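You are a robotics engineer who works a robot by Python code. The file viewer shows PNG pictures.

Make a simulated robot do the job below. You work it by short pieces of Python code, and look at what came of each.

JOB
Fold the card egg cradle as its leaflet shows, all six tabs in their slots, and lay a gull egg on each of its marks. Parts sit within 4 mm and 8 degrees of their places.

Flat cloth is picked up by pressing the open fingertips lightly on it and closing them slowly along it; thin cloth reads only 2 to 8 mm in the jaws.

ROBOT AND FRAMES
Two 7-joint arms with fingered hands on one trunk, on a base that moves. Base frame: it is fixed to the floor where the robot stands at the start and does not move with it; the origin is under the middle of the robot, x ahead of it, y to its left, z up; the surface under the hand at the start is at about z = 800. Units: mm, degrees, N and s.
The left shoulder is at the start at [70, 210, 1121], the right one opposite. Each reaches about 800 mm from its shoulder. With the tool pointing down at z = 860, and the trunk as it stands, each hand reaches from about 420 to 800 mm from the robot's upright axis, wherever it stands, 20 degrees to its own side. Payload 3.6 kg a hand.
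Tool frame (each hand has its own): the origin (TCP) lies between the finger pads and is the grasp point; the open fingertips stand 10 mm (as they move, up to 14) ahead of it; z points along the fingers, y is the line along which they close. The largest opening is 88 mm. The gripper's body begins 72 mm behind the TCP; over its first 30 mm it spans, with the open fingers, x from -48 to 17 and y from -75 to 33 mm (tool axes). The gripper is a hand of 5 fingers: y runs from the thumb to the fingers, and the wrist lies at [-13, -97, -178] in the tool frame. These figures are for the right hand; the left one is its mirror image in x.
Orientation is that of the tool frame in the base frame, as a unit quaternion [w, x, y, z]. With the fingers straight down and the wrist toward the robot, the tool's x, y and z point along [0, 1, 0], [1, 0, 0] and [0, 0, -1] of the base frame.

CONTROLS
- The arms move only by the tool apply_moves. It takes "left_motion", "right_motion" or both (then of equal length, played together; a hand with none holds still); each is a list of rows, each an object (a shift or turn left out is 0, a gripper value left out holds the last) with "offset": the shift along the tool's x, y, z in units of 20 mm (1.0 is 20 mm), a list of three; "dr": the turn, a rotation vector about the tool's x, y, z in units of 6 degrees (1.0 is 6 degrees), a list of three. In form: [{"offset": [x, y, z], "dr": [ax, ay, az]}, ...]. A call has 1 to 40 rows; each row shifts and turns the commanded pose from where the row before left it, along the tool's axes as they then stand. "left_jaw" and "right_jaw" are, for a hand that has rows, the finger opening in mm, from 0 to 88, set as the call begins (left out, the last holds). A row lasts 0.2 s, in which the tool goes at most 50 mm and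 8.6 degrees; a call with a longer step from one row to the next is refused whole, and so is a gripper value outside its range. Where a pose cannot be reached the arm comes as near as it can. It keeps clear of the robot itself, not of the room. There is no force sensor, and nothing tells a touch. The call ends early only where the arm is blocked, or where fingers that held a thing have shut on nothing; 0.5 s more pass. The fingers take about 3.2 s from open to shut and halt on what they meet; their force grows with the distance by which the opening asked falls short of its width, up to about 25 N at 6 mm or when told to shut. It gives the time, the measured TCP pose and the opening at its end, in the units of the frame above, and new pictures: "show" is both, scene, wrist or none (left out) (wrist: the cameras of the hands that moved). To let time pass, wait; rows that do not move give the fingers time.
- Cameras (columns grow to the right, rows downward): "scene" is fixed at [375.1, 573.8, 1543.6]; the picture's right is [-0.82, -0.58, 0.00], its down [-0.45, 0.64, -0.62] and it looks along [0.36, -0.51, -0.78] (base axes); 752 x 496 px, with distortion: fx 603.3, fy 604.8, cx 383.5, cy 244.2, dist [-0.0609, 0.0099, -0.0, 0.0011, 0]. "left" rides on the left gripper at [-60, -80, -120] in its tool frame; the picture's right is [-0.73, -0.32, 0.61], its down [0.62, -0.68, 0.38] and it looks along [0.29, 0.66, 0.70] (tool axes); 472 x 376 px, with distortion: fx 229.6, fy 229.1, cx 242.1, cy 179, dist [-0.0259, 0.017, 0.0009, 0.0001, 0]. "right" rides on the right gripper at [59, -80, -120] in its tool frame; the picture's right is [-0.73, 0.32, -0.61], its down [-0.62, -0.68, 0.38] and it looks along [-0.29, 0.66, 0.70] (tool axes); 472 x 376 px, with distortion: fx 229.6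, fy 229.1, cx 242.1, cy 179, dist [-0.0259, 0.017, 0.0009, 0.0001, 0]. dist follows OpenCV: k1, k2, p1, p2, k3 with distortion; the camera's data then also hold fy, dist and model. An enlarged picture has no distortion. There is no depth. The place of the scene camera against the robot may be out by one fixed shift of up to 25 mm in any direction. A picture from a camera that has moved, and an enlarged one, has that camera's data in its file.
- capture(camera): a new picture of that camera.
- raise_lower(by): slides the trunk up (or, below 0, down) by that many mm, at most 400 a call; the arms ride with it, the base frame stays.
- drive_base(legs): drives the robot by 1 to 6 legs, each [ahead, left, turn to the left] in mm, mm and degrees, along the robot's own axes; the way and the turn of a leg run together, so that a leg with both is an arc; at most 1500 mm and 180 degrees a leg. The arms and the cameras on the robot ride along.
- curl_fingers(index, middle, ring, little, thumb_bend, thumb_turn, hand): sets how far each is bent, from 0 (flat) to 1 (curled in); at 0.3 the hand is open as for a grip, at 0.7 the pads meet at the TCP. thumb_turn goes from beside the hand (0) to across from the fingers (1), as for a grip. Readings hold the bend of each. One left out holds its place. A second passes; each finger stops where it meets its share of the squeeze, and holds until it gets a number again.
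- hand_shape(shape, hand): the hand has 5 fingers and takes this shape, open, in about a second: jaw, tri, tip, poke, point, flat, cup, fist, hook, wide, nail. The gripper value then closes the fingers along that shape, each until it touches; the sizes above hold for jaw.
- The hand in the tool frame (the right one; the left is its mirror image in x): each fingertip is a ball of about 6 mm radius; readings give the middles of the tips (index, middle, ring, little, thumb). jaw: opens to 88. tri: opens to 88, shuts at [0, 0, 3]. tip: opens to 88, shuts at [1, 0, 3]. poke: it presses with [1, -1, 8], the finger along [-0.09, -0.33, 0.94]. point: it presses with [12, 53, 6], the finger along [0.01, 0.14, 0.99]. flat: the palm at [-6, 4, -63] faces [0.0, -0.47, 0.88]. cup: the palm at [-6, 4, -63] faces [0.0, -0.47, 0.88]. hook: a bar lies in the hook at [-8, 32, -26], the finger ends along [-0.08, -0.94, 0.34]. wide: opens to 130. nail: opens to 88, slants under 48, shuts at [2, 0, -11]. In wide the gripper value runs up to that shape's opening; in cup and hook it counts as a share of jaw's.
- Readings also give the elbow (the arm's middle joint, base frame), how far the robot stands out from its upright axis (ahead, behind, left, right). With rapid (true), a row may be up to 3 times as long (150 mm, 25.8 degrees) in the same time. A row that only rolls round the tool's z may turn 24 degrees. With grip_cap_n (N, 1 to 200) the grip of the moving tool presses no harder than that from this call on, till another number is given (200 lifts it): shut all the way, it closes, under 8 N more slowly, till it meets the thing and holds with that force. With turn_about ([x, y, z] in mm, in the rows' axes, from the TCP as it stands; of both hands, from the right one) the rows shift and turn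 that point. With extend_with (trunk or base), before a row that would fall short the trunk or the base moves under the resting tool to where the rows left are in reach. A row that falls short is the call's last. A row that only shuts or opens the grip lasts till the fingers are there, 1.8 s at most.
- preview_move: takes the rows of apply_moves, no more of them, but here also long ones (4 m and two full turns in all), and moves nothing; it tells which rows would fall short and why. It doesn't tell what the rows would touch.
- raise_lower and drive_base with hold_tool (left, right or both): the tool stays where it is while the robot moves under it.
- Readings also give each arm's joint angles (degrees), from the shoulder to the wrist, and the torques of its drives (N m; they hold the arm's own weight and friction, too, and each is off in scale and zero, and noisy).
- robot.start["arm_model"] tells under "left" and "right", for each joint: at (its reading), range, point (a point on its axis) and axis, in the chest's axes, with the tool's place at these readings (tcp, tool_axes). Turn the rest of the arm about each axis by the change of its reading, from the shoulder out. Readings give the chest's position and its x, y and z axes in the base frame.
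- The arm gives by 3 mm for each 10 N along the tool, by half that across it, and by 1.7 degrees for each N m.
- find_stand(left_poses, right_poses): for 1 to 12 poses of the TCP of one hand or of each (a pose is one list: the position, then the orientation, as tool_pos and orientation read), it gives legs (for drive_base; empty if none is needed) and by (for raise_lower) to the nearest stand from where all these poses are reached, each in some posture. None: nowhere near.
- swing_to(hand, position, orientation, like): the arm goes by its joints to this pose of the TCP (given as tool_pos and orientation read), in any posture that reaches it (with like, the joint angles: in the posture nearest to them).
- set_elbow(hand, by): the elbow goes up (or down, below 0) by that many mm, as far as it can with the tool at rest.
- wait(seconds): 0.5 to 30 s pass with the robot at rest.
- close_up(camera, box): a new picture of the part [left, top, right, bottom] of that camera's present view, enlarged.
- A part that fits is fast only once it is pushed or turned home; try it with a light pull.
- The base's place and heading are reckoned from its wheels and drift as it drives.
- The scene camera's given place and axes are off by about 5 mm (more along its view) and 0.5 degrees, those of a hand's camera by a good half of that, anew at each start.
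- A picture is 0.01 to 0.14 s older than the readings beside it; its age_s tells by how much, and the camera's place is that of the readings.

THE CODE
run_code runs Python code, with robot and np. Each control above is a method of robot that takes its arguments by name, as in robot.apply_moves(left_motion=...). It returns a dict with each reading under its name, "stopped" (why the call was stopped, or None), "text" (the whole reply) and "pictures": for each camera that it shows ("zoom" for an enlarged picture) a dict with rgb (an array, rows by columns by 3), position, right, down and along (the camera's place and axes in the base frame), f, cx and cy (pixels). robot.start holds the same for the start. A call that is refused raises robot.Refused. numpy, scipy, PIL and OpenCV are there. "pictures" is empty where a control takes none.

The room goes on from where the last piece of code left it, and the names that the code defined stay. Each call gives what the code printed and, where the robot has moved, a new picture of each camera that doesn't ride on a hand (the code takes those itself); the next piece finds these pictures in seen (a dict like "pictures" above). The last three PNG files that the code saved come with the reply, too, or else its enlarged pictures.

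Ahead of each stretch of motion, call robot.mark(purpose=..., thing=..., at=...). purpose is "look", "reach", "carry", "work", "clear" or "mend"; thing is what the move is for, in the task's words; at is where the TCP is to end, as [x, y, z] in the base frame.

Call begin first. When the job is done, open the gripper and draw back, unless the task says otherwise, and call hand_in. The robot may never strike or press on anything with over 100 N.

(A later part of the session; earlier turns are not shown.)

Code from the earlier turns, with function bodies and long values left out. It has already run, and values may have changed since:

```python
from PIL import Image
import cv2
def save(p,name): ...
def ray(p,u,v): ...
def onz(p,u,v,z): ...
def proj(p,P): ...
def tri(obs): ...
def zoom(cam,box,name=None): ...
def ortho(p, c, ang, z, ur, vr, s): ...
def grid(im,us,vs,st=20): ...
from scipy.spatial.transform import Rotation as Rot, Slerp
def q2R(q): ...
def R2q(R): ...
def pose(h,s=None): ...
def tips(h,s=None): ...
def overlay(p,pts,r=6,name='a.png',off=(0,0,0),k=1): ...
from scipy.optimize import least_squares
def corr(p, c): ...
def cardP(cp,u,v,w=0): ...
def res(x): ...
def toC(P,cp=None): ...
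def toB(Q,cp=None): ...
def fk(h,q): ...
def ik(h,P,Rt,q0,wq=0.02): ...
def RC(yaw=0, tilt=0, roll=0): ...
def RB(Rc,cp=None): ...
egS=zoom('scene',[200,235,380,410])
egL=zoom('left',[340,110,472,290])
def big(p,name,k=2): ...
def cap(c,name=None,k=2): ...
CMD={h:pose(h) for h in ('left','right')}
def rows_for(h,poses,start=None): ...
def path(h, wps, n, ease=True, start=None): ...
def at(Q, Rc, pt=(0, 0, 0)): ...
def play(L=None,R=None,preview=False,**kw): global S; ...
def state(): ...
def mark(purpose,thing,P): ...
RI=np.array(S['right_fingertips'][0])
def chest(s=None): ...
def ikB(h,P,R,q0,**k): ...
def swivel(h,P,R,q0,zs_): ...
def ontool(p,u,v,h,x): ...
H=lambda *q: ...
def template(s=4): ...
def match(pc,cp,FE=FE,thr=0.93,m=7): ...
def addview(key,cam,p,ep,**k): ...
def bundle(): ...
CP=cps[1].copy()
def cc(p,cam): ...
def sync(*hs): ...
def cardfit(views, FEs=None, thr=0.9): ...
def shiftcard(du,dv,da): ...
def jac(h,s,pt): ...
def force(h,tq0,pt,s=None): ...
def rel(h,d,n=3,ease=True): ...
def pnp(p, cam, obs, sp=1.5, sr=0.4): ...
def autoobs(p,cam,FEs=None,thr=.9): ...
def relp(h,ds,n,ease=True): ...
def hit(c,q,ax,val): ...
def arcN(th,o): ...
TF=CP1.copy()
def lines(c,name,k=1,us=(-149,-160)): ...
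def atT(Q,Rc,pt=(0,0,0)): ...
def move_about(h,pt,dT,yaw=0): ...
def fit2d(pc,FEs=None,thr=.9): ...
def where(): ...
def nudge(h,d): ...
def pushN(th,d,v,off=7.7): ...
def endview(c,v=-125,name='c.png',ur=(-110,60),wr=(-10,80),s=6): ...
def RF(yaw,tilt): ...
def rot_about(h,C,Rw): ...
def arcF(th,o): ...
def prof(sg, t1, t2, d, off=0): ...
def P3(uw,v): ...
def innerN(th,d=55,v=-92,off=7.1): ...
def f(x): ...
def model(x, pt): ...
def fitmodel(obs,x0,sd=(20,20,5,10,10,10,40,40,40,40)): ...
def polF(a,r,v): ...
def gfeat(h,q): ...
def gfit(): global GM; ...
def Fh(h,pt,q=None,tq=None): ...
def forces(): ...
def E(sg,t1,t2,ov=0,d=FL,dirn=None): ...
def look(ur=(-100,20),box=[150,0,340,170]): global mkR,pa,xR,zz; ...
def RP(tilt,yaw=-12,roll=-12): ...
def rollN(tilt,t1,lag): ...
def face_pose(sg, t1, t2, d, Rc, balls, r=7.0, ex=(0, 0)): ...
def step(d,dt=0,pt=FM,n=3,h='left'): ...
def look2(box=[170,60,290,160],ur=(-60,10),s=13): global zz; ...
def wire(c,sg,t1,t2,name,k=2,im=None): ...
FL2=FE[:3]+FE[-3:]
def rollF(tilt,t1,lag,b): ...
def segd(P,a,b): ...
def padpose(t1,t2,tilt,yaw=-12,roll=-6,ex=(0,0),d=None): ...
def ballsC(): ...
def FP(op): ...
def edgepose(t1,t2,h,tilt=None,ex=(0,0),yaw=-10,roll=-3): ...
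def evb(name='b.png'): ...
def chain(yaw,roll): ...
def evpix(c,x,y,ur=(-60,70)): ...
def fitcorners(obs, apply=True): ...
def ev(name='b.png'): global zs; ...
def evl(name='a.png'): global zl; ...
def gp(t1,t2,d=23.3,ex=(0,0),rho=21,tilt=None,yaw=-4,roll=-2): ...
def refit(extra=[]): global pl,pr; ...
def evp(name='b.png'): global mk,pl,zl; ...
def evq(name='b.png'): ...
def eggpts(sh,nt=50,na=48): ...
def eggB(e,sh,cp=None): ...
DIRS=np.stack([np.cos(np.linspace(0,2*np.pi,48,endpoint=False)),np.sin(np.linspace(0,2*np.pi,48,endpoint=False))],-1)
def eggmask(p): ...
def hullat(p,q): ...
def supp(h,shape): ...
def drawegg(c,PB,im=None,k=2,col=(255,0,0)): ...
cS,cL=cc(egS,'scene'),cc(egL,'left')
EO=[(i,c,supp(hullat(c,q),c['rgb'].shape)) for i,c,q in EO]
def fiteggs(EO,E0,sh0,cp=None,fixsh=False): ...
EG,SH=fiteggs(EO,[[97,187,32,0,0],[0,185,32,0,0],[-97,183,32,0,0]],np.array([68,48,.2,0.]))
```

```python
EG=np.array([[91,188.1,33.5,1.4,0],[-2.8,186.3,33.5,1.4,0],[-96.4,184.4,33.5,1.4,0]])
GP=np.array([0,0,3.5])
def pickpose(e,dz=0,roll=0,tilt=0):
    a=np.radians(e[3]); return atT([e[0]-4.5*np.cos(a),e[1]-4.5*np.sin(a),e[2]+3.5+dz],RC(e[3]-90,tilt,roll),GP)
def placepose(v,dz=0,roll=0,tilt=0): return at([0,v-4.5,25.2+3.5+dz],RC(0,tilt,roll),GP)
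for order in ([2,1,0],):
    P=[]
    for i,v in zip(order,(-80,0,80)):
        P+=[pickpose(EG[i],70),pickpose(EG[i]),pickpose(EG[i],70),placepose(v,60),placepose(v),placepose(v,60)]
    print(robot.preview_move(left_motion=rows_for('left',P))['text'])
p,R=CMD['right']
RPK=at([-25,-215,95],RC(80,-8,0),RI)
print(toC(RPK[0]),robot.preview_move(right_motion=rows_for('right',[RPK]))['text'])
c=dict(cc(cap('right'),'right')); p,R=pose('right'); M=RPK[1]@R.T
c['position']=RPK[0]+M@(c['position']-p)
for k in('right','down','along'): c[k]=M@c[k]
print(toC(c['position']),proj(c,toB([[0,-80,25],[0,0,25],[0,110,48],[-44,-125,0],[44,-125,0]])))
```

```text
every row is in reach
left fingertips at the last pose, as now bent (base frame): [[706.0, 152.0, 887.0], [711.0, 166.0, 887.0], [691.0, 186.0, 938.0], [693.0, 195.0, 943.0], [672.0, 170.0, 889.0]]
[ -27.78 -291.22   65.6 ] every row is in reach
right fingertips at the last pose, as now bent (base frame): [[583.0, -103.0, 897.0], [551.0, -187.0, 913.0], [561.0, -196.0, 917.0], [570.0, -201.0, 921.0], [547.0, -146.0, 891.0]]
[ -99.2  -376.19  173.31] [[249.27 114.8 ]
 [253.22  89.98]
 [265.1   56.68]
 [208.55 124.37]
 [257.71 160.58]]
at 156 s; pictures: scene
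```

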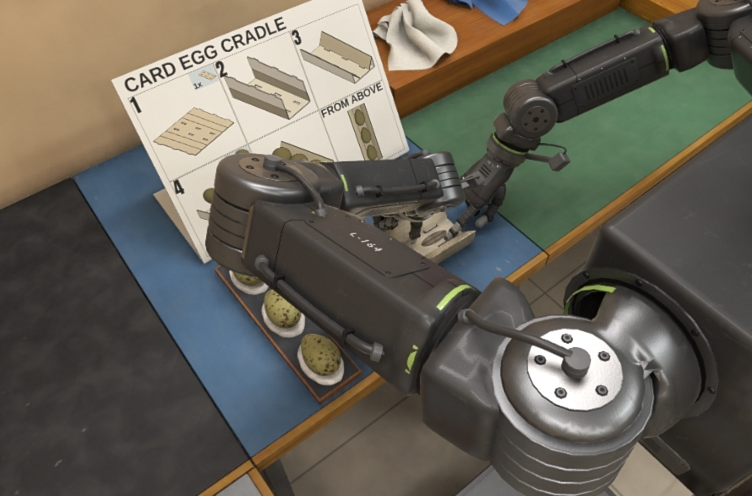

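```python
def maxstep(h,P):
    r=rows_for(h,P); return max(np.linalg.norm(x['offset'])*20 for x in r),max(np.linalg.norm(x['dr'])*6 for x in r)
RPK=at([15,-205,85],RC(76,-3,0),RI)
p,R=CMD['left']; d=lambda x: toB(x)-toB([0,0,0])
W1=(p+d([5,0,16]),R); W2=(p+d([5,3,42]),R); W3=at([0,20,95],RC(-22,3,0),GP); W4=pickpose(EG[2],55)
L=path('left',[W1,W2,W3,W4],19)
pr_,Rr_=CMD['right']; Rr=path('right',[(pr_+d([2,4,12]),Rr_),(pr_+d([8,-5,42]),Rr_),RPK],12); Rr+=[Rr[-1]]*7
print(maxstep('left',L),maxstep('right',Rr))
t=robot.preview_move(left_motion=rows_for('left',L),right_motion=rows_for('right',Rr))['text']; print(t[:300])
if t.startswith('every') and maxstep('left',L)[1]<8.6:
    mark('clear','egg cradle',RPK[0])
    S=robot.curl_fingers(index=0.02,hand='right')
    mark('reach','gull egg',W4[0])
    play(L,Rr,left_jaw=68)
    pl=cap('left','a.png'); pr=cap('right','b.png')
```

```text
(np.float64(27.825630843971396), np.float64(5.4390956167548286)) (np.float64(17.152736723786436), np.float64(2.4882483211982596))
every row is in reach
left fingertips at the last pose, as now bent (base frame): [[635.0, 285.0, 890.0], [649.0, 281.0, 890.0], [668.0, 302.0, 941.0], [677.0, 300.0, 946.0], [651.0, 320.0, 892.0]]
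right fingertips at the last pose, as now bent (base frame): [[624.0, -106.0, 886.0], [587.0, -187.0, 
left tcp [-85.89 191.6   92.4 ] err [-1.27  0.   -3.1 ] rot [-0.29  0.39  0.12] w 69.6
   idx [-92.31 151.36  88.75] [-8.2, 39.9, 3.8] thb [-87.68 232.85  88.79] [0.0, -41.3, 3.4]
   q [96.1, 73.3, -120.3, 119.1, 114.2, -43.7, -62.4] tq [8.2, -0.79, 4.21, 1.36, 0.18, 0.17, 0.12]
right tcp [   7.09 -280.26   61.9 ] err [ 0.73  2.79 -0.4 ] rot [ 0.92  0.26 -0.44] w 38.8
   idx [  16.96 -201.28   82.92] [9.0, 79.8, -18.1] thb [  -1.31 -251.92   85.1 ] [14.9, 26.4, -22.2]
   q [74.4, 68.5, -98.4, 100.5, 116.5, -43.3, -62.1] tq [9.11, 2.44, 5.34, 1.6, 0.46, 0.18, 0.12]
at 162 s; pictures: scene, a.png, b.png
```

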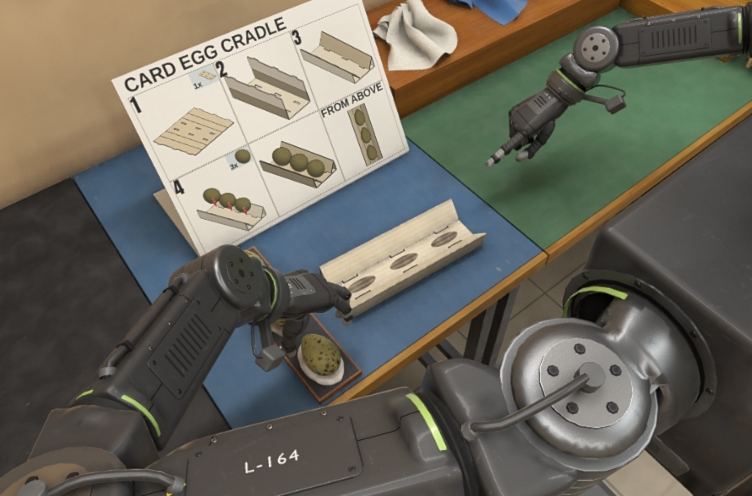

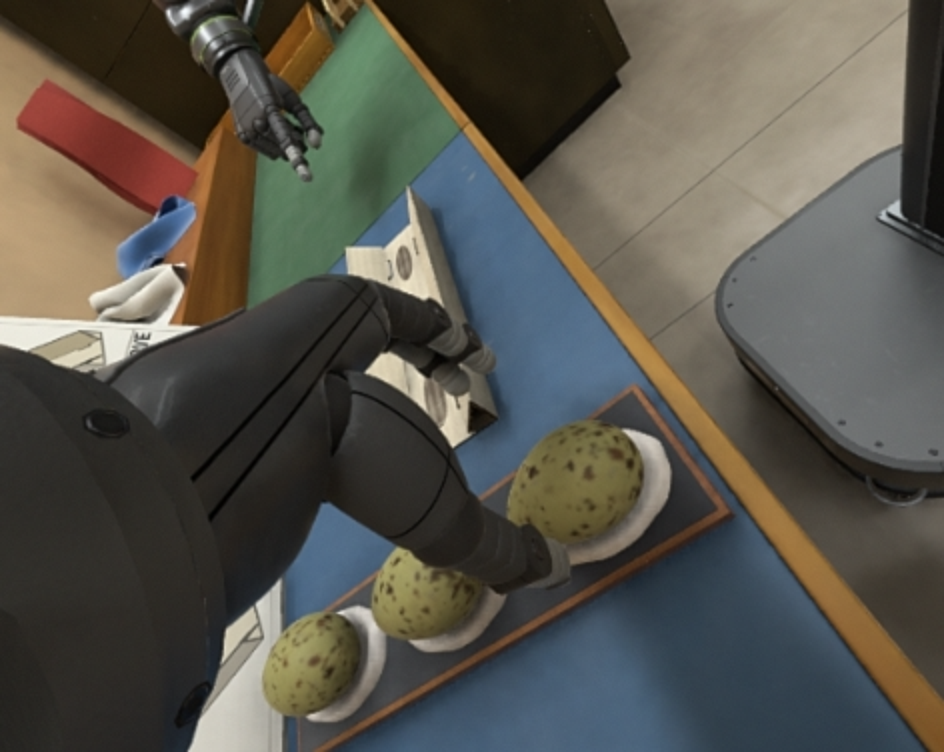

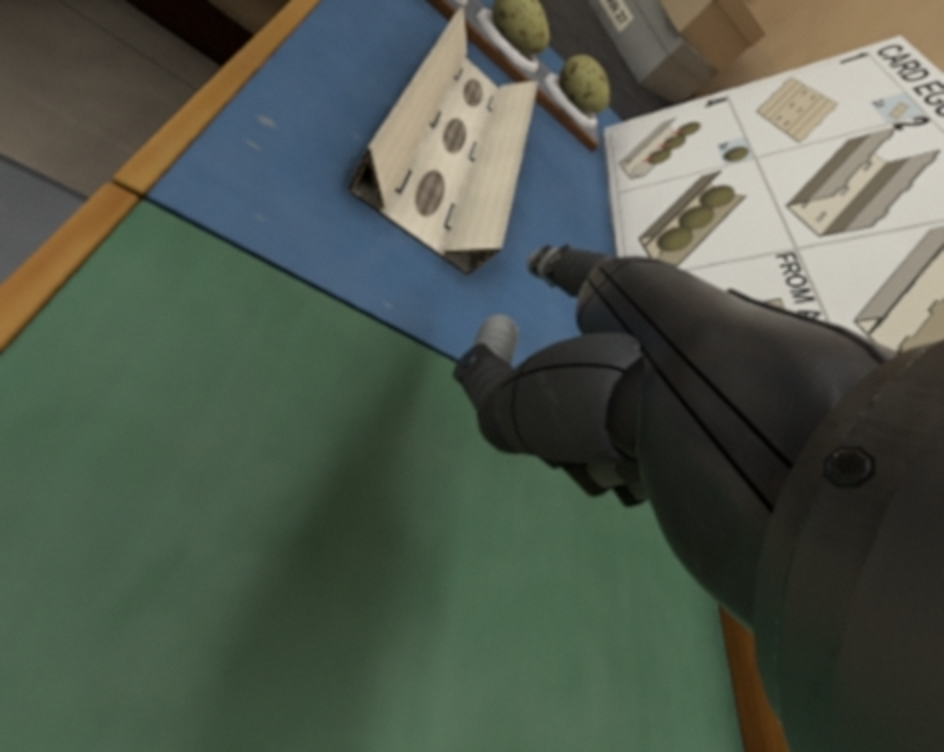

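```python
sync('left','right')
zS=zoom('scene',[305,190,505,325],'a.png'); zR=zoom('right',[150,0,325,140])
ob=[]
for p,cam in ((zS,'scene'),(zR,'right')):
    for P,q in autoobs(p,cam,FL2[-3:] if FL2[-1][0]==0 else FL2,thr=.75): print(cam,np.round(P,1),hit(cc(p,cam),q,2,2)); ob.append((cc(p,cam),q,P))
fitcorners(ob)
zA=zoom('scene',[320,100,415,172],'b.png')
zR2=zoom('right',[170,65,260,140]); im1=endview(cc(zR2,'right'),v=-125,ur=(-60,60),wr=(-10,45),name=None)
zS2=zoom('scene',[300,260,395,325]); im2=endview(cc(zS2,'scene'),v=125,ur=(-60,60),wr=(-10,45),name=None)
Image.fromarray(np.vstack([im1,im2])).save('c.png')
```

```text
Traceback (most recent call last):
  File "code123", line 6, in <module>
    fitcorners(ob)
    ~~~~~~~~~~^^^^
  File "code98", line 6, in fitcorners
    s=least_squares(f,[0,0,0]); print('shift',s.x,'res',s.fun)
  File "code98", line 5, in f
    a=np.radians(x[2]); Rz=np.array([[np.cos(a),-np.sin(a)],[np.sin(a),np.cos(a)]]); return (B@Rz.T+x[:2]-A).ravel()
                                                                                             ~^~~~~
ValueError: matmul: Input operand 1 has a mismatch in its core dimension 0, with gufunc signature (n?,k),(k,m?)->(n?,m?) (size 2 is different from 0)
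at 162 s; pictures: a.png
```

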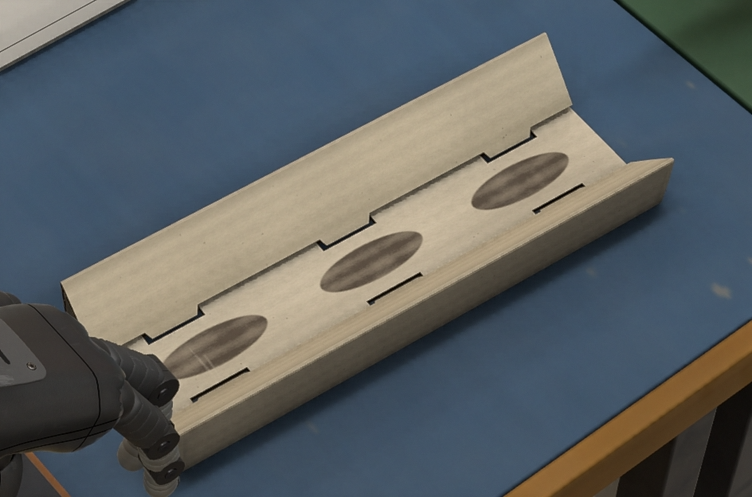

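```python
c=cc(zS,'scene'); print(FL2)
fitcorners([(c,(520,181),(0,-80,2)),(c,(371,262),(0,0,2)),(c,(214,348),(0,80,2))])
MK=[f for f in FL2 if f[0]==0]; ob=[]
for p,cam in ((zS,'scene'),(zR,'right')):
    for P,q in autoobs(p,cam,MK,thr=.75): print(cam,np.round(P,1),hit(cc(p,cam),q,2,2)); ob.append((cc(p,cam),q,P))
if len(ob)>1: fitcorners(ob)
zA=zoom('scene',[320,100,415,172],'b.png')
zR2=zoom('right',[170,65,260,140]); im1=endview(cc(zR2,'right'),v=-125,ur=(-60,60),wr=(-10,45),name=None)
zS2=zoom('scene',[300,260,395,325]); im2=endview(cc(zS2,'scene'),v=125,ur=(-60,60),wr=(-10,45),name=None)
Image.fromarray(np.vstack([im1,im2])).save('c.png')
```

```text
[(18.6, -86, 7, 18), (18.6, 0, 7, 18), (18.6, 86, 7, 18), (0, -78.2, 12, 29), (0, 0, 12, 29), (0, 78.2, 12, 29)]
shift [ -8.1  -10.38  -2.87] res [ 0.05  0.04 -0.1  -0.11  0.05  0.08]
card in table frame [-28.76 -19.29   0.  ] -4.107751435892673
scene [  0.  -79.9   2. ] [  0.3  -80.23   2.  ]
scene [0. 0. 2.] [ 0.51 -0.3   2.  ]
right [  0.  -79.9   2. ] [  0.07 -81.35   2.  ]
right [0. 0. 2.] [ 0.24 -1.92  2.  ]
right [ 0.  79.9  2. ] [ 0.39 77.46  2.  ]
shift [ 0.33 -1.28 -0.08] res [-0.09 -0.98 -0.18 -0.98  0.14  0.14  0.08  0.64  0.05  1.19]
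card in table frame [-28.52 -20.59   0.  ] -4.191447282159444
at 162 s; pictures: b.png, c.png
```

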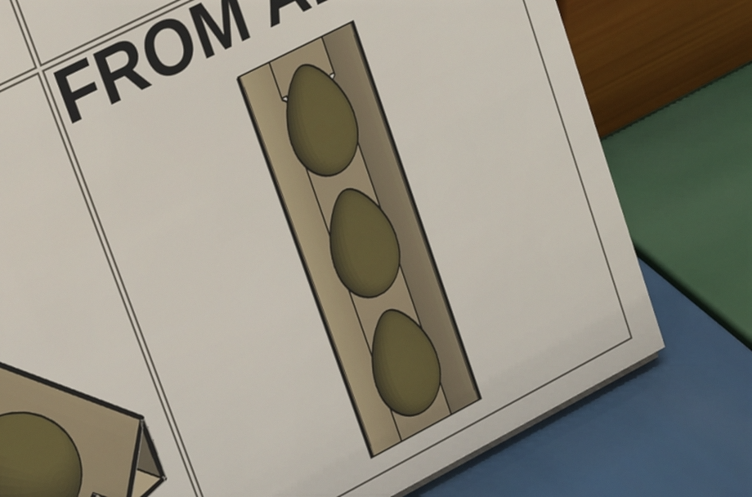

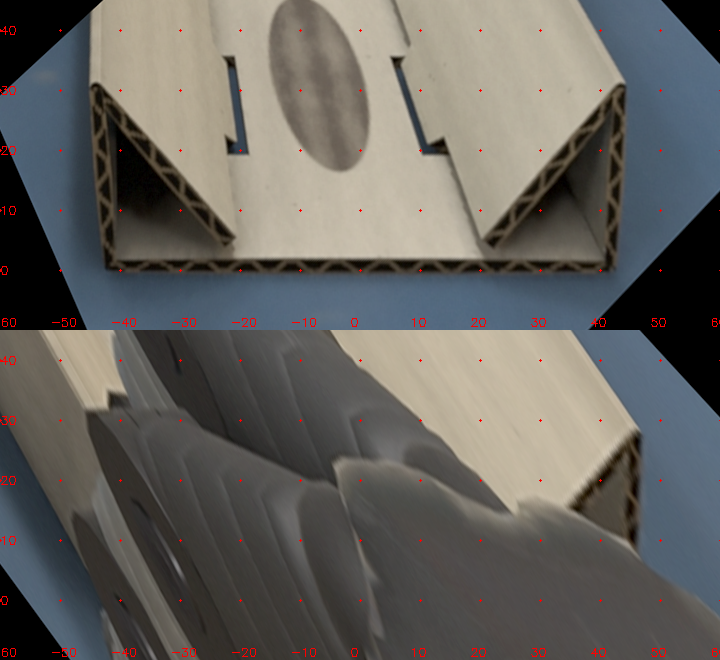

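```python
Hm=cv2.getPerspectiveTransform(np.float32([(238,77),(354,21),(481,399),(372,457)]),np.float32([(-43,125),(43,125),(43,-125),(-43,-125)]))
im=zA['rgb'].astype(float); m=((im[...,1]-im[...,2])>0.31*im[...,1])&(im[...,1]>0.86*im[...,0])&(im[...,1]>40); m=cv2.morphologyEx(m.astype(np.uint8),cv2.MORPH_OPEN,np.ones((7,7),np.uint8)); n,lab=cv2.connectedComponents(m)
for q in [(322,120),(365,243),(406,363)]:
    ys,xs=np.nonzero(lab==lab[q[1],q[0]]); P=cv2.perspectiveTransform(np.stack([xs,ys],-1).astype(np.float32)[None],Hm)[0]; print(P.min(0),P.max(0),(P.min(0)+P.max(0))/2,P.mean(0))
zL=zoom('left',[120,180,360,375],'a.png'); zE=zoom('scene',[275,320,370,385]); zR3=zoom('right',[225,0,320,76],'c.png')
cL2,cE,cR3=cc(zL,'left'),cc(zE,'scene'),cc(zR3,'right')
def eo(i,c,cp=None,E_=None):
    e=(EG if E_ is None else E_)[i]; return (i,c,supp(hullat(c,proj(c,toB([e[:3]],TF if cp is None else cp))[0]),c['rgb'].shape))
EO2=EO+[eo(0,cL2),eo(2,cL2),eo(2,cE),eo(0,cR3),eo(1,cR3)]
EG2,SH2=fiteggs(EO2,EG,SH); print(EG2,SH2)
print(fiteggs([(0,)+eo(2,cL2)[1:]],EG[2:],SH2,fixsh=True)[0])
for c,nm in ((cL2,'a.png'),(cE,'b.png'),(cR3,'c.png')):
    im=None
    for e in EG2: im=drawegg(c,eggB(e,SH2),im,k=2 if c is not cE else 1)
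    Image.fromarray(im).save(nm)
```

```text
[-20.16  47.94] [ 21.16 112.9 ] [ 0.5  80.42] [ 0.52 78.65]
[-20.15 -31.78] [21.05 33.25] [0.45 0.74] [ 0.67 -1.25]
[ -20.07 -111.97] [ 21.84 -46.92] [  0.89 -79.44] [  0.68 -81.2 ]
rms 0.746223262920178
[[ 91.26 187.56  33.76   1.23  -4.51]
 [ -2.59 186.14  33.46   1.27  -3.13]
 [-96.5  184.54  33.52   0.97  -0.51]] [67.44 45.5   0.19 -0.06]
rms 0.45144624486226353
[[-94.93 183.21  34.44  -3.61  -6.85]]
at 162 s; pictures: a.png, b.png, c.png
```

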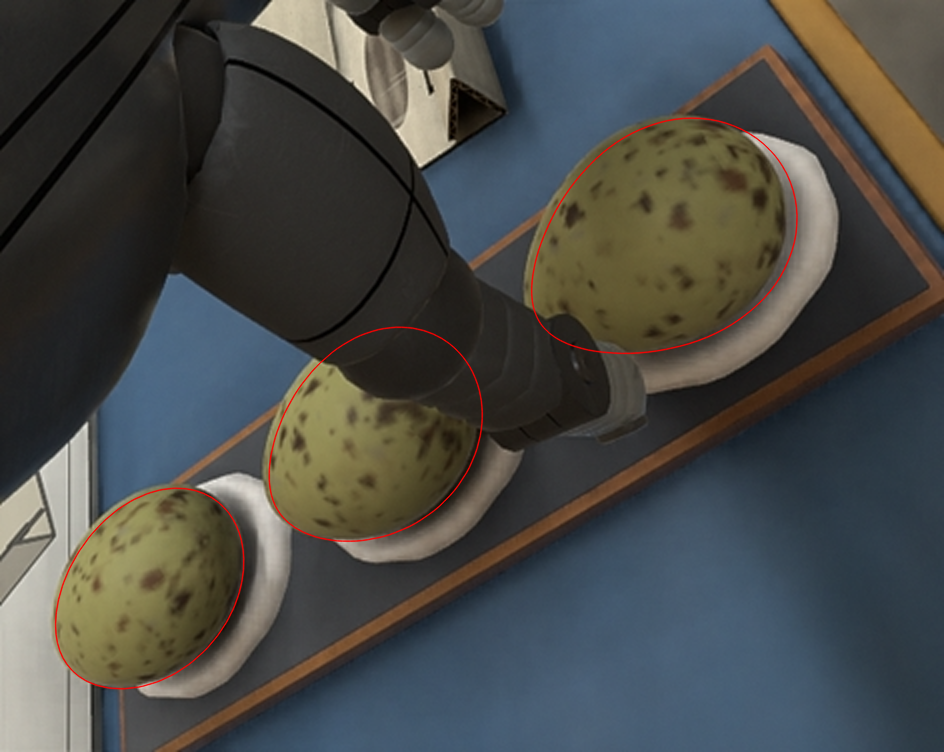

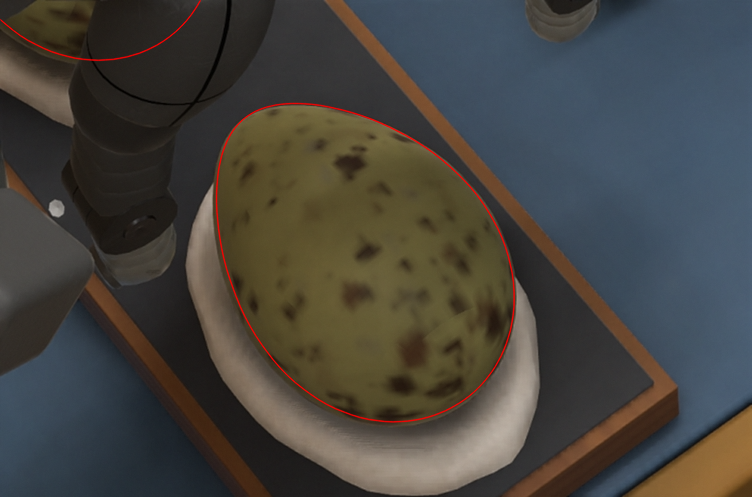

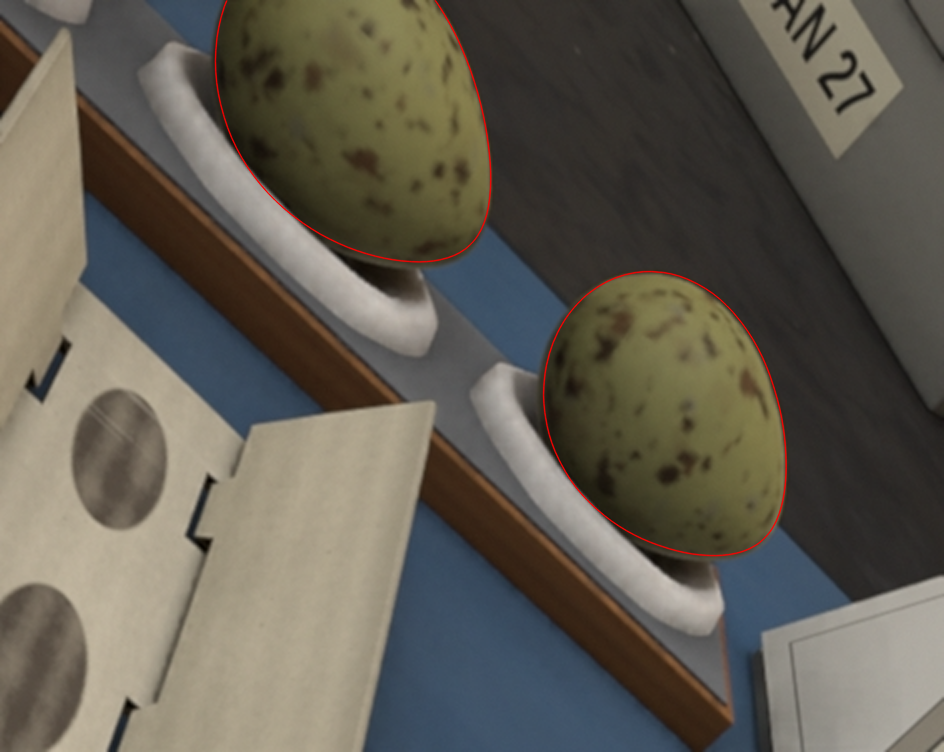

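```python
SH=np.array([67,45.8,.19,-.06])
e=np.array([-95.3,183.5,34.0,1.0,-3])
W=pickpose(e)
mark('reach','gull egg',W[0])
play(path('left',[W],6),left_jaw=58)
play([W]*4,left_jaw=36,grip_cap_n=6); print(S['left_fingertips'])
pl=cap('left','a.png'); zE=zoom('scene',[265,310,380,390],'b.png')
```

```text
left tcp [-84.31 197.8   41.9 ] err [ 1.68 -0.46  0.9 ] rot [ 0.08 -0.24 -0.28] w 59.4
   idx [-87.85 162.1   37.28] [-6.9, 35.2, 4.6] thb [-87.75 231.43  38.85] [-0.2, -33.8, 3.1]
   q [88.1, 68.9, -120.7, 113.5, 114.4, -37.9, -67.0] tq [8.5, 0.16, 4.15, 1.28, 0.13, 0.19, 0.0]
right tcp [  28.79 -267.55   61.9 ] err [ 0.04 -0.09  0.  ] rot [0. 0. 0.] w 38.8
   idx [  34.57 -188.17   82.92] [9.0, 79.8, -18.1] thb [  18.94 -239.69   85.1 ] [14.9, 26.4, -22.2]
   q [74.4, 68.5, -98.4, 100.6, 116.5, -43.3, -62.1] tq [9.21, 2.05, 5.43, 1.37, 0.44, 0.16, 0.1]
left tcp [-85.85 198.16  42.6 ] err [ 0.15 -0.1   1.6 ] rot [ 0.1  -0.13 -0.28] w 40.0
   idx [-90.4  171.01  37.97] [-7.1, 26.6, 4.6] thb [-88.16 224.26  39.54] [0.2, -26.2, 3.1]
   q [88.0, 68.8, -120.7, 113.5, 114.3, -37.7, -66.9] tq [8.99, 0.11, 4.07, 1.19, 0.16, 0.13, 0.06]
right tcp [  28.79 -267.55   61.8 ] err [ 0.04 -0.09 -0.1 ] rot [0. 0. 0.] w 38.8
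   idx [  34.57 -188.17   82.82] [9.0, 79.8, -18.1] thb [  18.94 -239.69   85.  ] [14.9, 26.4, -22.2]
   q [74.4, 68.5, -98.4, 100.6, 116.5, -43.3, -62.1] tq [9.13, 1.62, 5.17, 1.34, 0.44, 0.13, 0.07]
[[-7.1, 26.6, 4.6], [7.3, 25.7, 2.8], [20.6, -6.3, -51.0], [30.3, -7.6, -57.2], [0.2, -26.2, 3.1]]
at 165 s; pictures: scene, a.png, b.png
```

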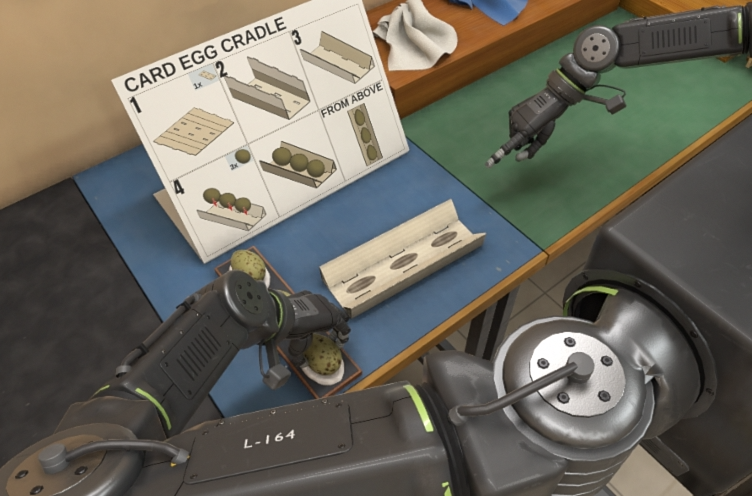

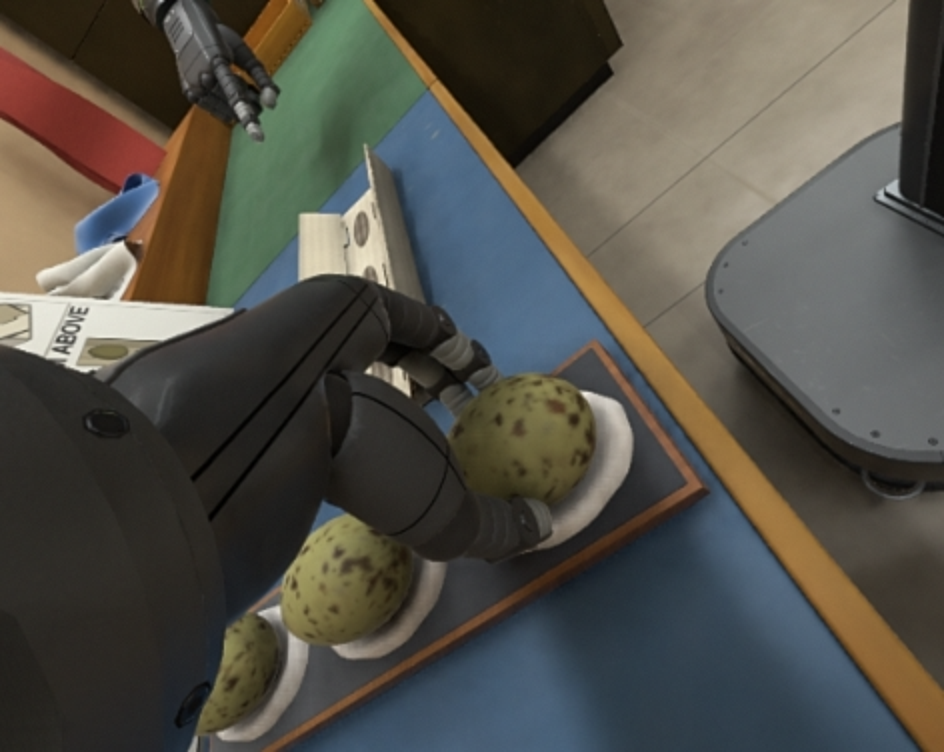

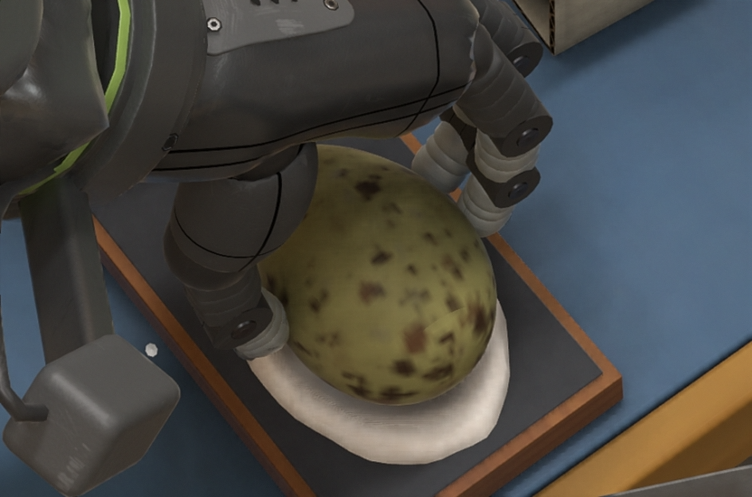

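```python
zL=zoom('left',[205,170,325,280]); cL2=cc(zL,'left'); cE=cc(zE,'scene')
def toTool(e,cp=None):
    cp=TF if cp is None else cp
    p,R=pose('left'); ax=R.T@RB(Rot.from_euler('ZY',[e[3],-e[4]],degrees=True).as_matrix(),cp)[:,0]
    return R.T@(toB(e[:3],cp)-p),np.degrees([np.arctan2(ax[1],ax[0]),np.arcsin(ax[2])])
def maskdirs(o,lo,hi):
    a=(np.degrees(np.arctan2(DIRS[:,1],DIRS[:,0]))-lo)%360; return (0,o[1],(o[2][0],o[2][1]&(a>(hi-lo)%360)))
oL=maskdirs(eo(2,cL2),70,195); oS=maskdirs(eo(2,cE),150,270)
for O in ([oL],[oS],[oL,oS]):
    e_=fiteggs(O,[e],SH,fixsh=True)[0][0]; print(e_,toTool(e_))
im=overlay(cL2,tips('left')[[0,1,4]],5.85,None,k=2); Image.fromarray(drawegg(cL2,eggB(e_,SH),im)).save('a.png')
im=overlay(cE,tips('left')[[0,1,4]],5.85,None,k=1); Image.fromarray(drawegg(cE,eggB(e_,SH),im,k=1)).save('b.png')
z=zoom('right',[195,0,275,64],'c.png')
```

```text
rms 0.1381144914258308
[-96.34 182.18  33.83  -1.76  -6.51] (array([3.31, 1.22, 8.76]), array([3.05, 6.37]))
rms 0.128705404108277
[-99.42 184.68  38.14   1.89  -1.48] (array([ 0.29, -1.36,  4.46]), array([-0.61,  1.35]))
rms 0.6072555536108606
[-96.94 184.52  36.14  10.06   9.09] (array([ 2.76, -1.14,  6.46]), array([-8.8 , -9.21]))
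at 165 s; pictures: a.png, b.png, c.png
```

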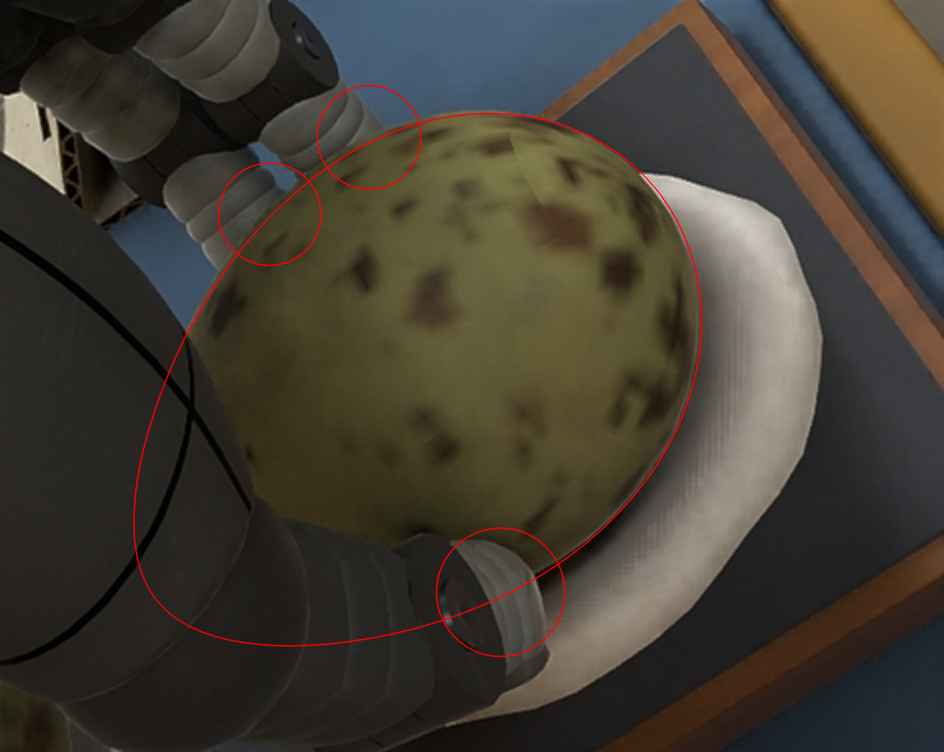

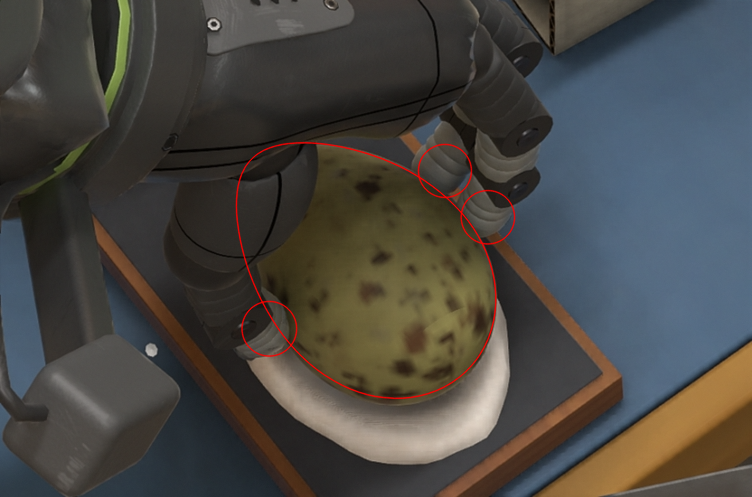

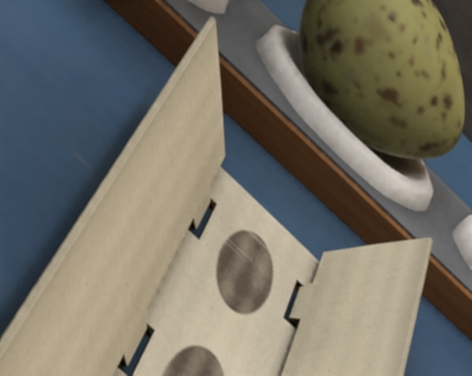

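```python
mark('carry','gull egg',placepose(-80)[0])
play(rel('left',[0,0,22],4)); print(S['left_fingertips'])
zL0=zL; zL=zoom('left',[205,170,325,280],'a.png'); cL2=cc(zL,'left')
def fromTool(t,cp=None):
    cp=TF if cp is None else cp
    p,R=pose('left'); a=RB(np.eye(3),cp).T@R@np.array([1,0,.08]); return np.r_[toC(p+R@np.array(t,float),cp),np.degrees(np.arctan2(a[1],a[0])),np.degrees(np.arcsin(a[2]))]
def inhand(lo=70,hi=195):
    global zL,cL2
    zL=zoom('left',[205,170,325,280]); cL2=cc(zL,'left'); e0=fromTool([3.5,0,8.5],CP)
    o=maskdirs(eo(0,cL2,CP,[e0]),lo,hi); e_=fiteggs([o],[e0],SH,CP,fixsh=True)[0][0]; print('in hand',e_,toTool(e_,CP))
    Image.fromarray(drawegg(cL2,eggB(e_,SH,CP))).save('a.png'); return e_,o
_=inhand()
```

```text
left tcp [-86.52 196.29  65.8 ] err [-0.52 -1.97  2.8 ] rot [ 0.1  -0.13 -0.28] w 39.8
   idx [-92.32 169.72  62.67] [-8.3, 25.9, 3.1] thb [-88.85 224.8   62.85] [0.4, -28.6, 3.0]
   q [90.8, 70.2, -120.3, 115.6, 113.8, -40.0, -64.6] tq [9.33, -0.77, 4.41, 1.24, 0.19, 0.15, 0.1]
right tcp [  28.79 -267.55   61.9 ] err [ 0.04 -0.09  0.  ] rot [0. 0. 0.] w 38.8
   idx [  34.57 -188.17   82.92] [9.0, 79.8, -18.1] thb [  18.94 -239.69   85.1 ] [14.9, 26.4, -22.2]
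   q [74.0, 68.3, -98.5, 100.2, 116.6, -42.9, -62.5] tq [9.08, 2.05, 5.32, 1.16, 0.44, 0.2, 0.04]
[[-8.3, 25.9, 3.1], [7.3, 25.7, 2.8], [21.5, -4.5, -55.2], [31.5, -5.0, -59.5], [0.4, -28.6, 3.0]]
rms 0.14978102913540306
in hand [-82.34 195.94  54.09   0.16  -7.87] (array([ 4.15,  0.76, 11.7 ]), array([5.32, 7.73]))
at 167 s; pictures: scene, a.png
```

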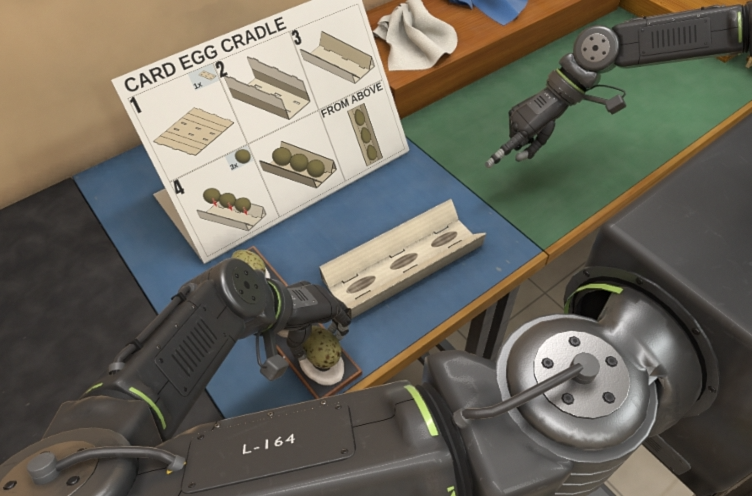

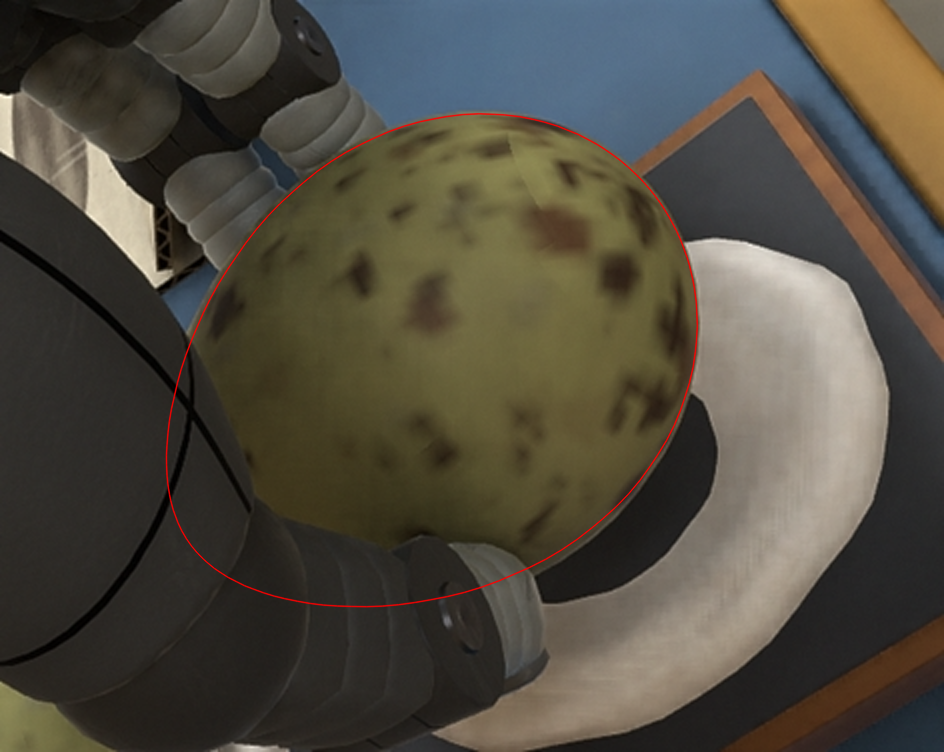

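```python
EI=np.array([3.5,0.3,8.8])
def eggpose(v,dz,yaw=0,u=0): return at([u,v,25+dz],RC(yaw,0,0),EI)
L=path('left',[eggpose(185,55,-78,-78),eggpose(60,68,-35,-30),eggpose(-65,50,-3,-2),eggpose(-80,20)],18); print(maxstep('left',L))
mark('carry','gull egg',eggpose(-80,0)[0])
play(L); print(S['left_fingertips'])
e_,oL=inhand()
zR=zoom('right',[170,45,270,125],'b.png'); pl=cap('left','c.png')
```

```text
(np.float64(24.06226566908638), np.float64(5.301363892117397))
left tcp [ -0.79 -84.68  53.8 ] err [-0.49 -1.18  0.  ] rot [0.25 0.45 0.01] w 39.7
   idx [ 25.1  -92.95  50.52] [-8.3, 25.9, 3.1] thb [-29.4  -84.25  50.93] [0.4, -28.6, 3.0]
   q [86.5, 5.6, -116.2, 105.3, 41.1, -75.7, 111.3] tq [13.79, -1.02, 4.45, 0.64, -0.57, -0.06, 0.11]
right tcp [  30.71 -269.16   61.8 ] err [ 1.95 -1.71 -0.1 ] rot [-0.08  0.14  0.  ] w 38.8
   idx [  36.53 -189.82   82.95] [9.0, 79.8, -18.1] thb [  20.91 -241.34   85.08] [14.9, 26.4, -22.2]
   q [74.3, 68.5, -98.4, 100.7, 116.4, -43.1, -62.0] tq [8.56, 1.64, 5.43, 0.84, 0.49, 0.21, 0.04]
[[-8.3, 25.9, 3.1], [7.3, 25.7, 2.8], [21.5, -4.5, -55.2], [31.5, -5.0, -59.5], [0.4, -28.6, 3.0]]
rms 0.14283413656336094
in hand [ -0.94 -85.89  45.71  88.32  -7.42] (array([-1.28, -0.12,  8.08]), array([1.71, 7.86]))
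at 172 s; pictures: scene, a.png, b.png, c.png
```

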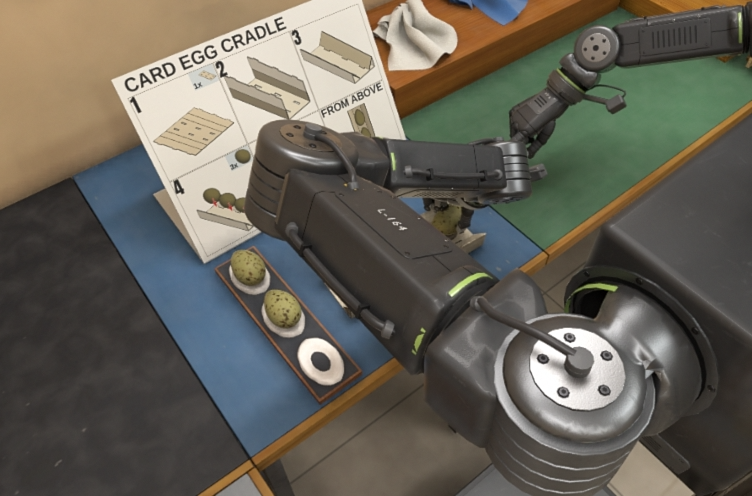

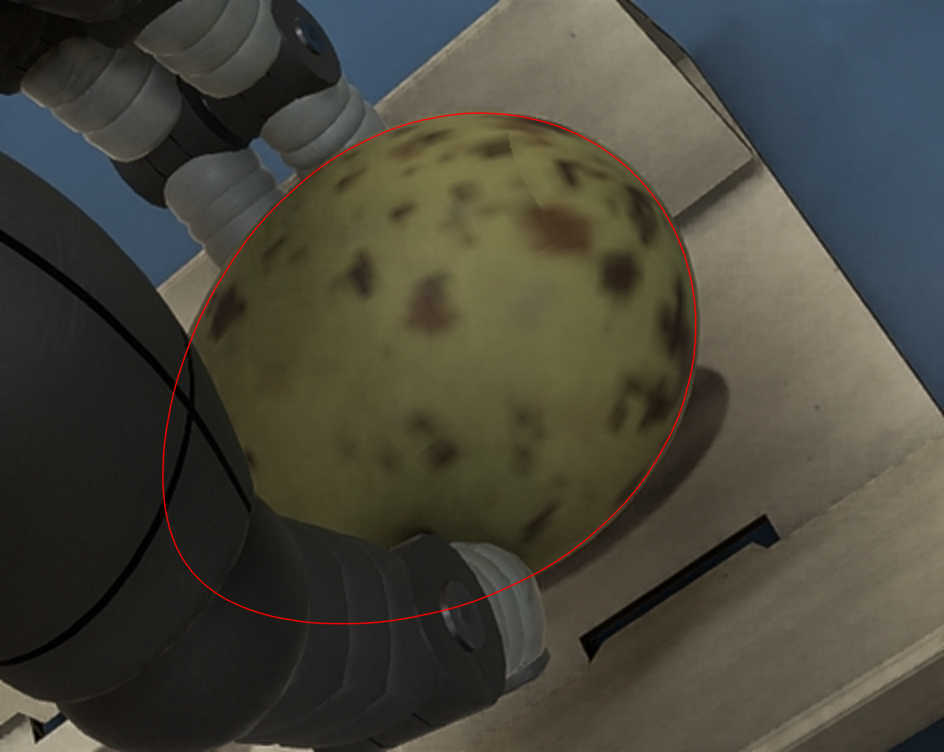

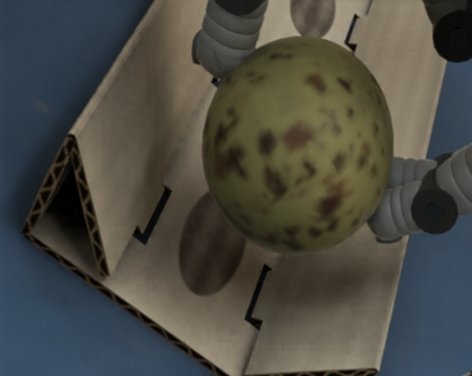

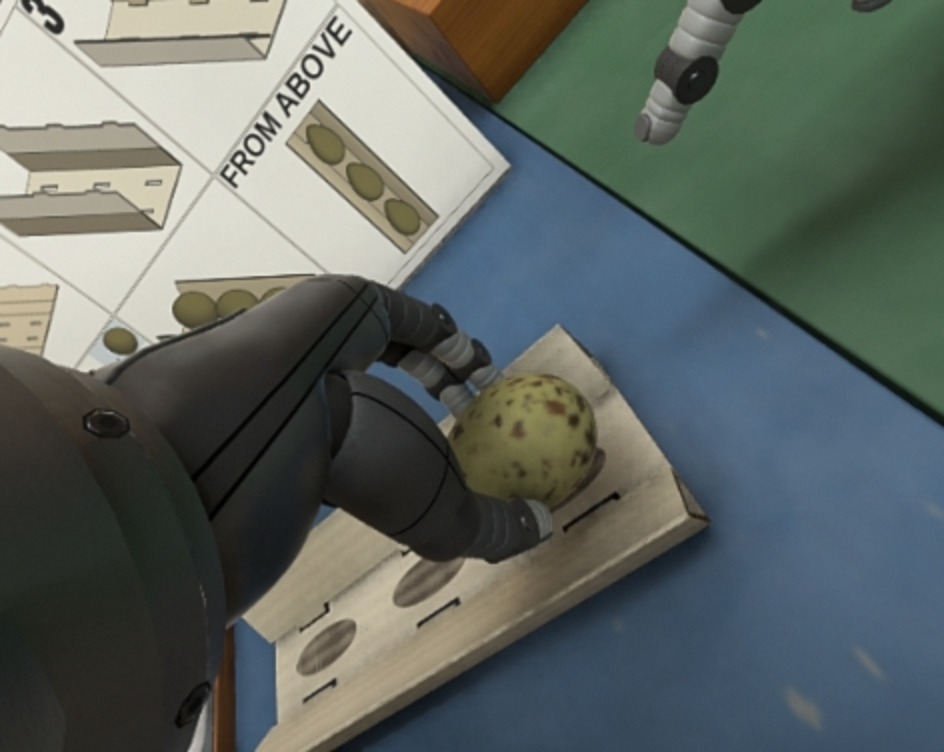

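```python
def z2p(z,p,q): # zoom pixel -> plain pixel
    o_,d_=ray(z,*q); return proj(p,np.array([p['position']+d_*200]))[0]
def pnp2(z,cam,obs):
    b=cc(z,cam); P=toB(np.array([o_[0] for o_ in obs],float)); q=np.array([o_[1] for o_ in obs],float)
    def f(x):
        c=corr(b,x); Z=(P-c['position'])@c['along']; return np.r_[((proj(c,P)-q)*Z[:,None]/z['f']/.2).ravel(),x[:3]/2,x[3:]/.4]
    s=least_squares(f,np.zeros(6),loss='soft_l1',f_scale=2); print(cam,s.x,'max',np.abs(s.fun[:-6]).max()*.2); return corr(b,s.x),s.x
zs=zoom('scene',[405,190,500,255],'c.png')
cR,xR=pnp2(zR,'right',[((-16.1,-101.7,2),(146,244)),((-16.1,-74.1,2),(173,189)),((16.1,-101.7,2),(246,319)),((16.1,-74.1,2),(266,264)),((-42,-125,1),(27,229)),((16.1,-13.8,2),(346,44))])
cL3,xL=pnp2(zL,'left',[((-16.1,-101.7,2),H(766,515)),((-16.1,-74.1,2),H(581,639)),((16.1,13.8,2),H(34,722))][:2]+[((-16.1,13.8,2),proj(zL,np.array([zL['position']+200*ray(pl,*H(417,622))[1]]))[0]),((43.5,-125,31.5),proj(zL,np.array([zL['position']+200*ray(pl,*H(558,323))[1]]))[0])])
e0=np.array([0,-81,45,90,-4.])
oR=eo(0,cR,CP,[e0]); oL=maskdirs(eo(0,cL3,CP,[e0]),60,205)
e_,sh_=fiteggs([oR,oL],[e0],SH,CP,fixsh=True); print(e_,toTool(e_[0],CP))
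e2,sh2=fiteggs([oR,oL],[e0],SH,CP); print(e2,sh2)
Image.fromarray(drawegg(cL3,eggB(e_[0],SH,CP))).save('a.png'); Image.fromarray(drawegg(cR,eggB(e_[0],SH,CP))).save('b.png')
p,R=pose('left'); print(R.T@(zL['position']-p),R.T@(pl['position']-p))
```

```text
right [ 1.64 -4.91  3.73 -0.81 -0.17 -0.85] max 35.27443934857574
left [ 1.72 -2.89  0.74 -0.63 -0.31  0.23] max 0.5010510433518731
rms 0.4171599035544693
[[ -0.44 -87.22  44.29  88.42 -12.68]] (array([-2.62,  0.39,  9.49]), array([ 1.63, 13.12]))
rms 0.4023107717273069
[[ -0.86 -86.73  45.    90.13  -8.36]] [67.49 45.    0.26 -0.07]
[ -61.48  -77.8  -119.45] [ -61.48  -77.8  -119.45]
at 172 s; pictures: c.png, a.png, b.png
```

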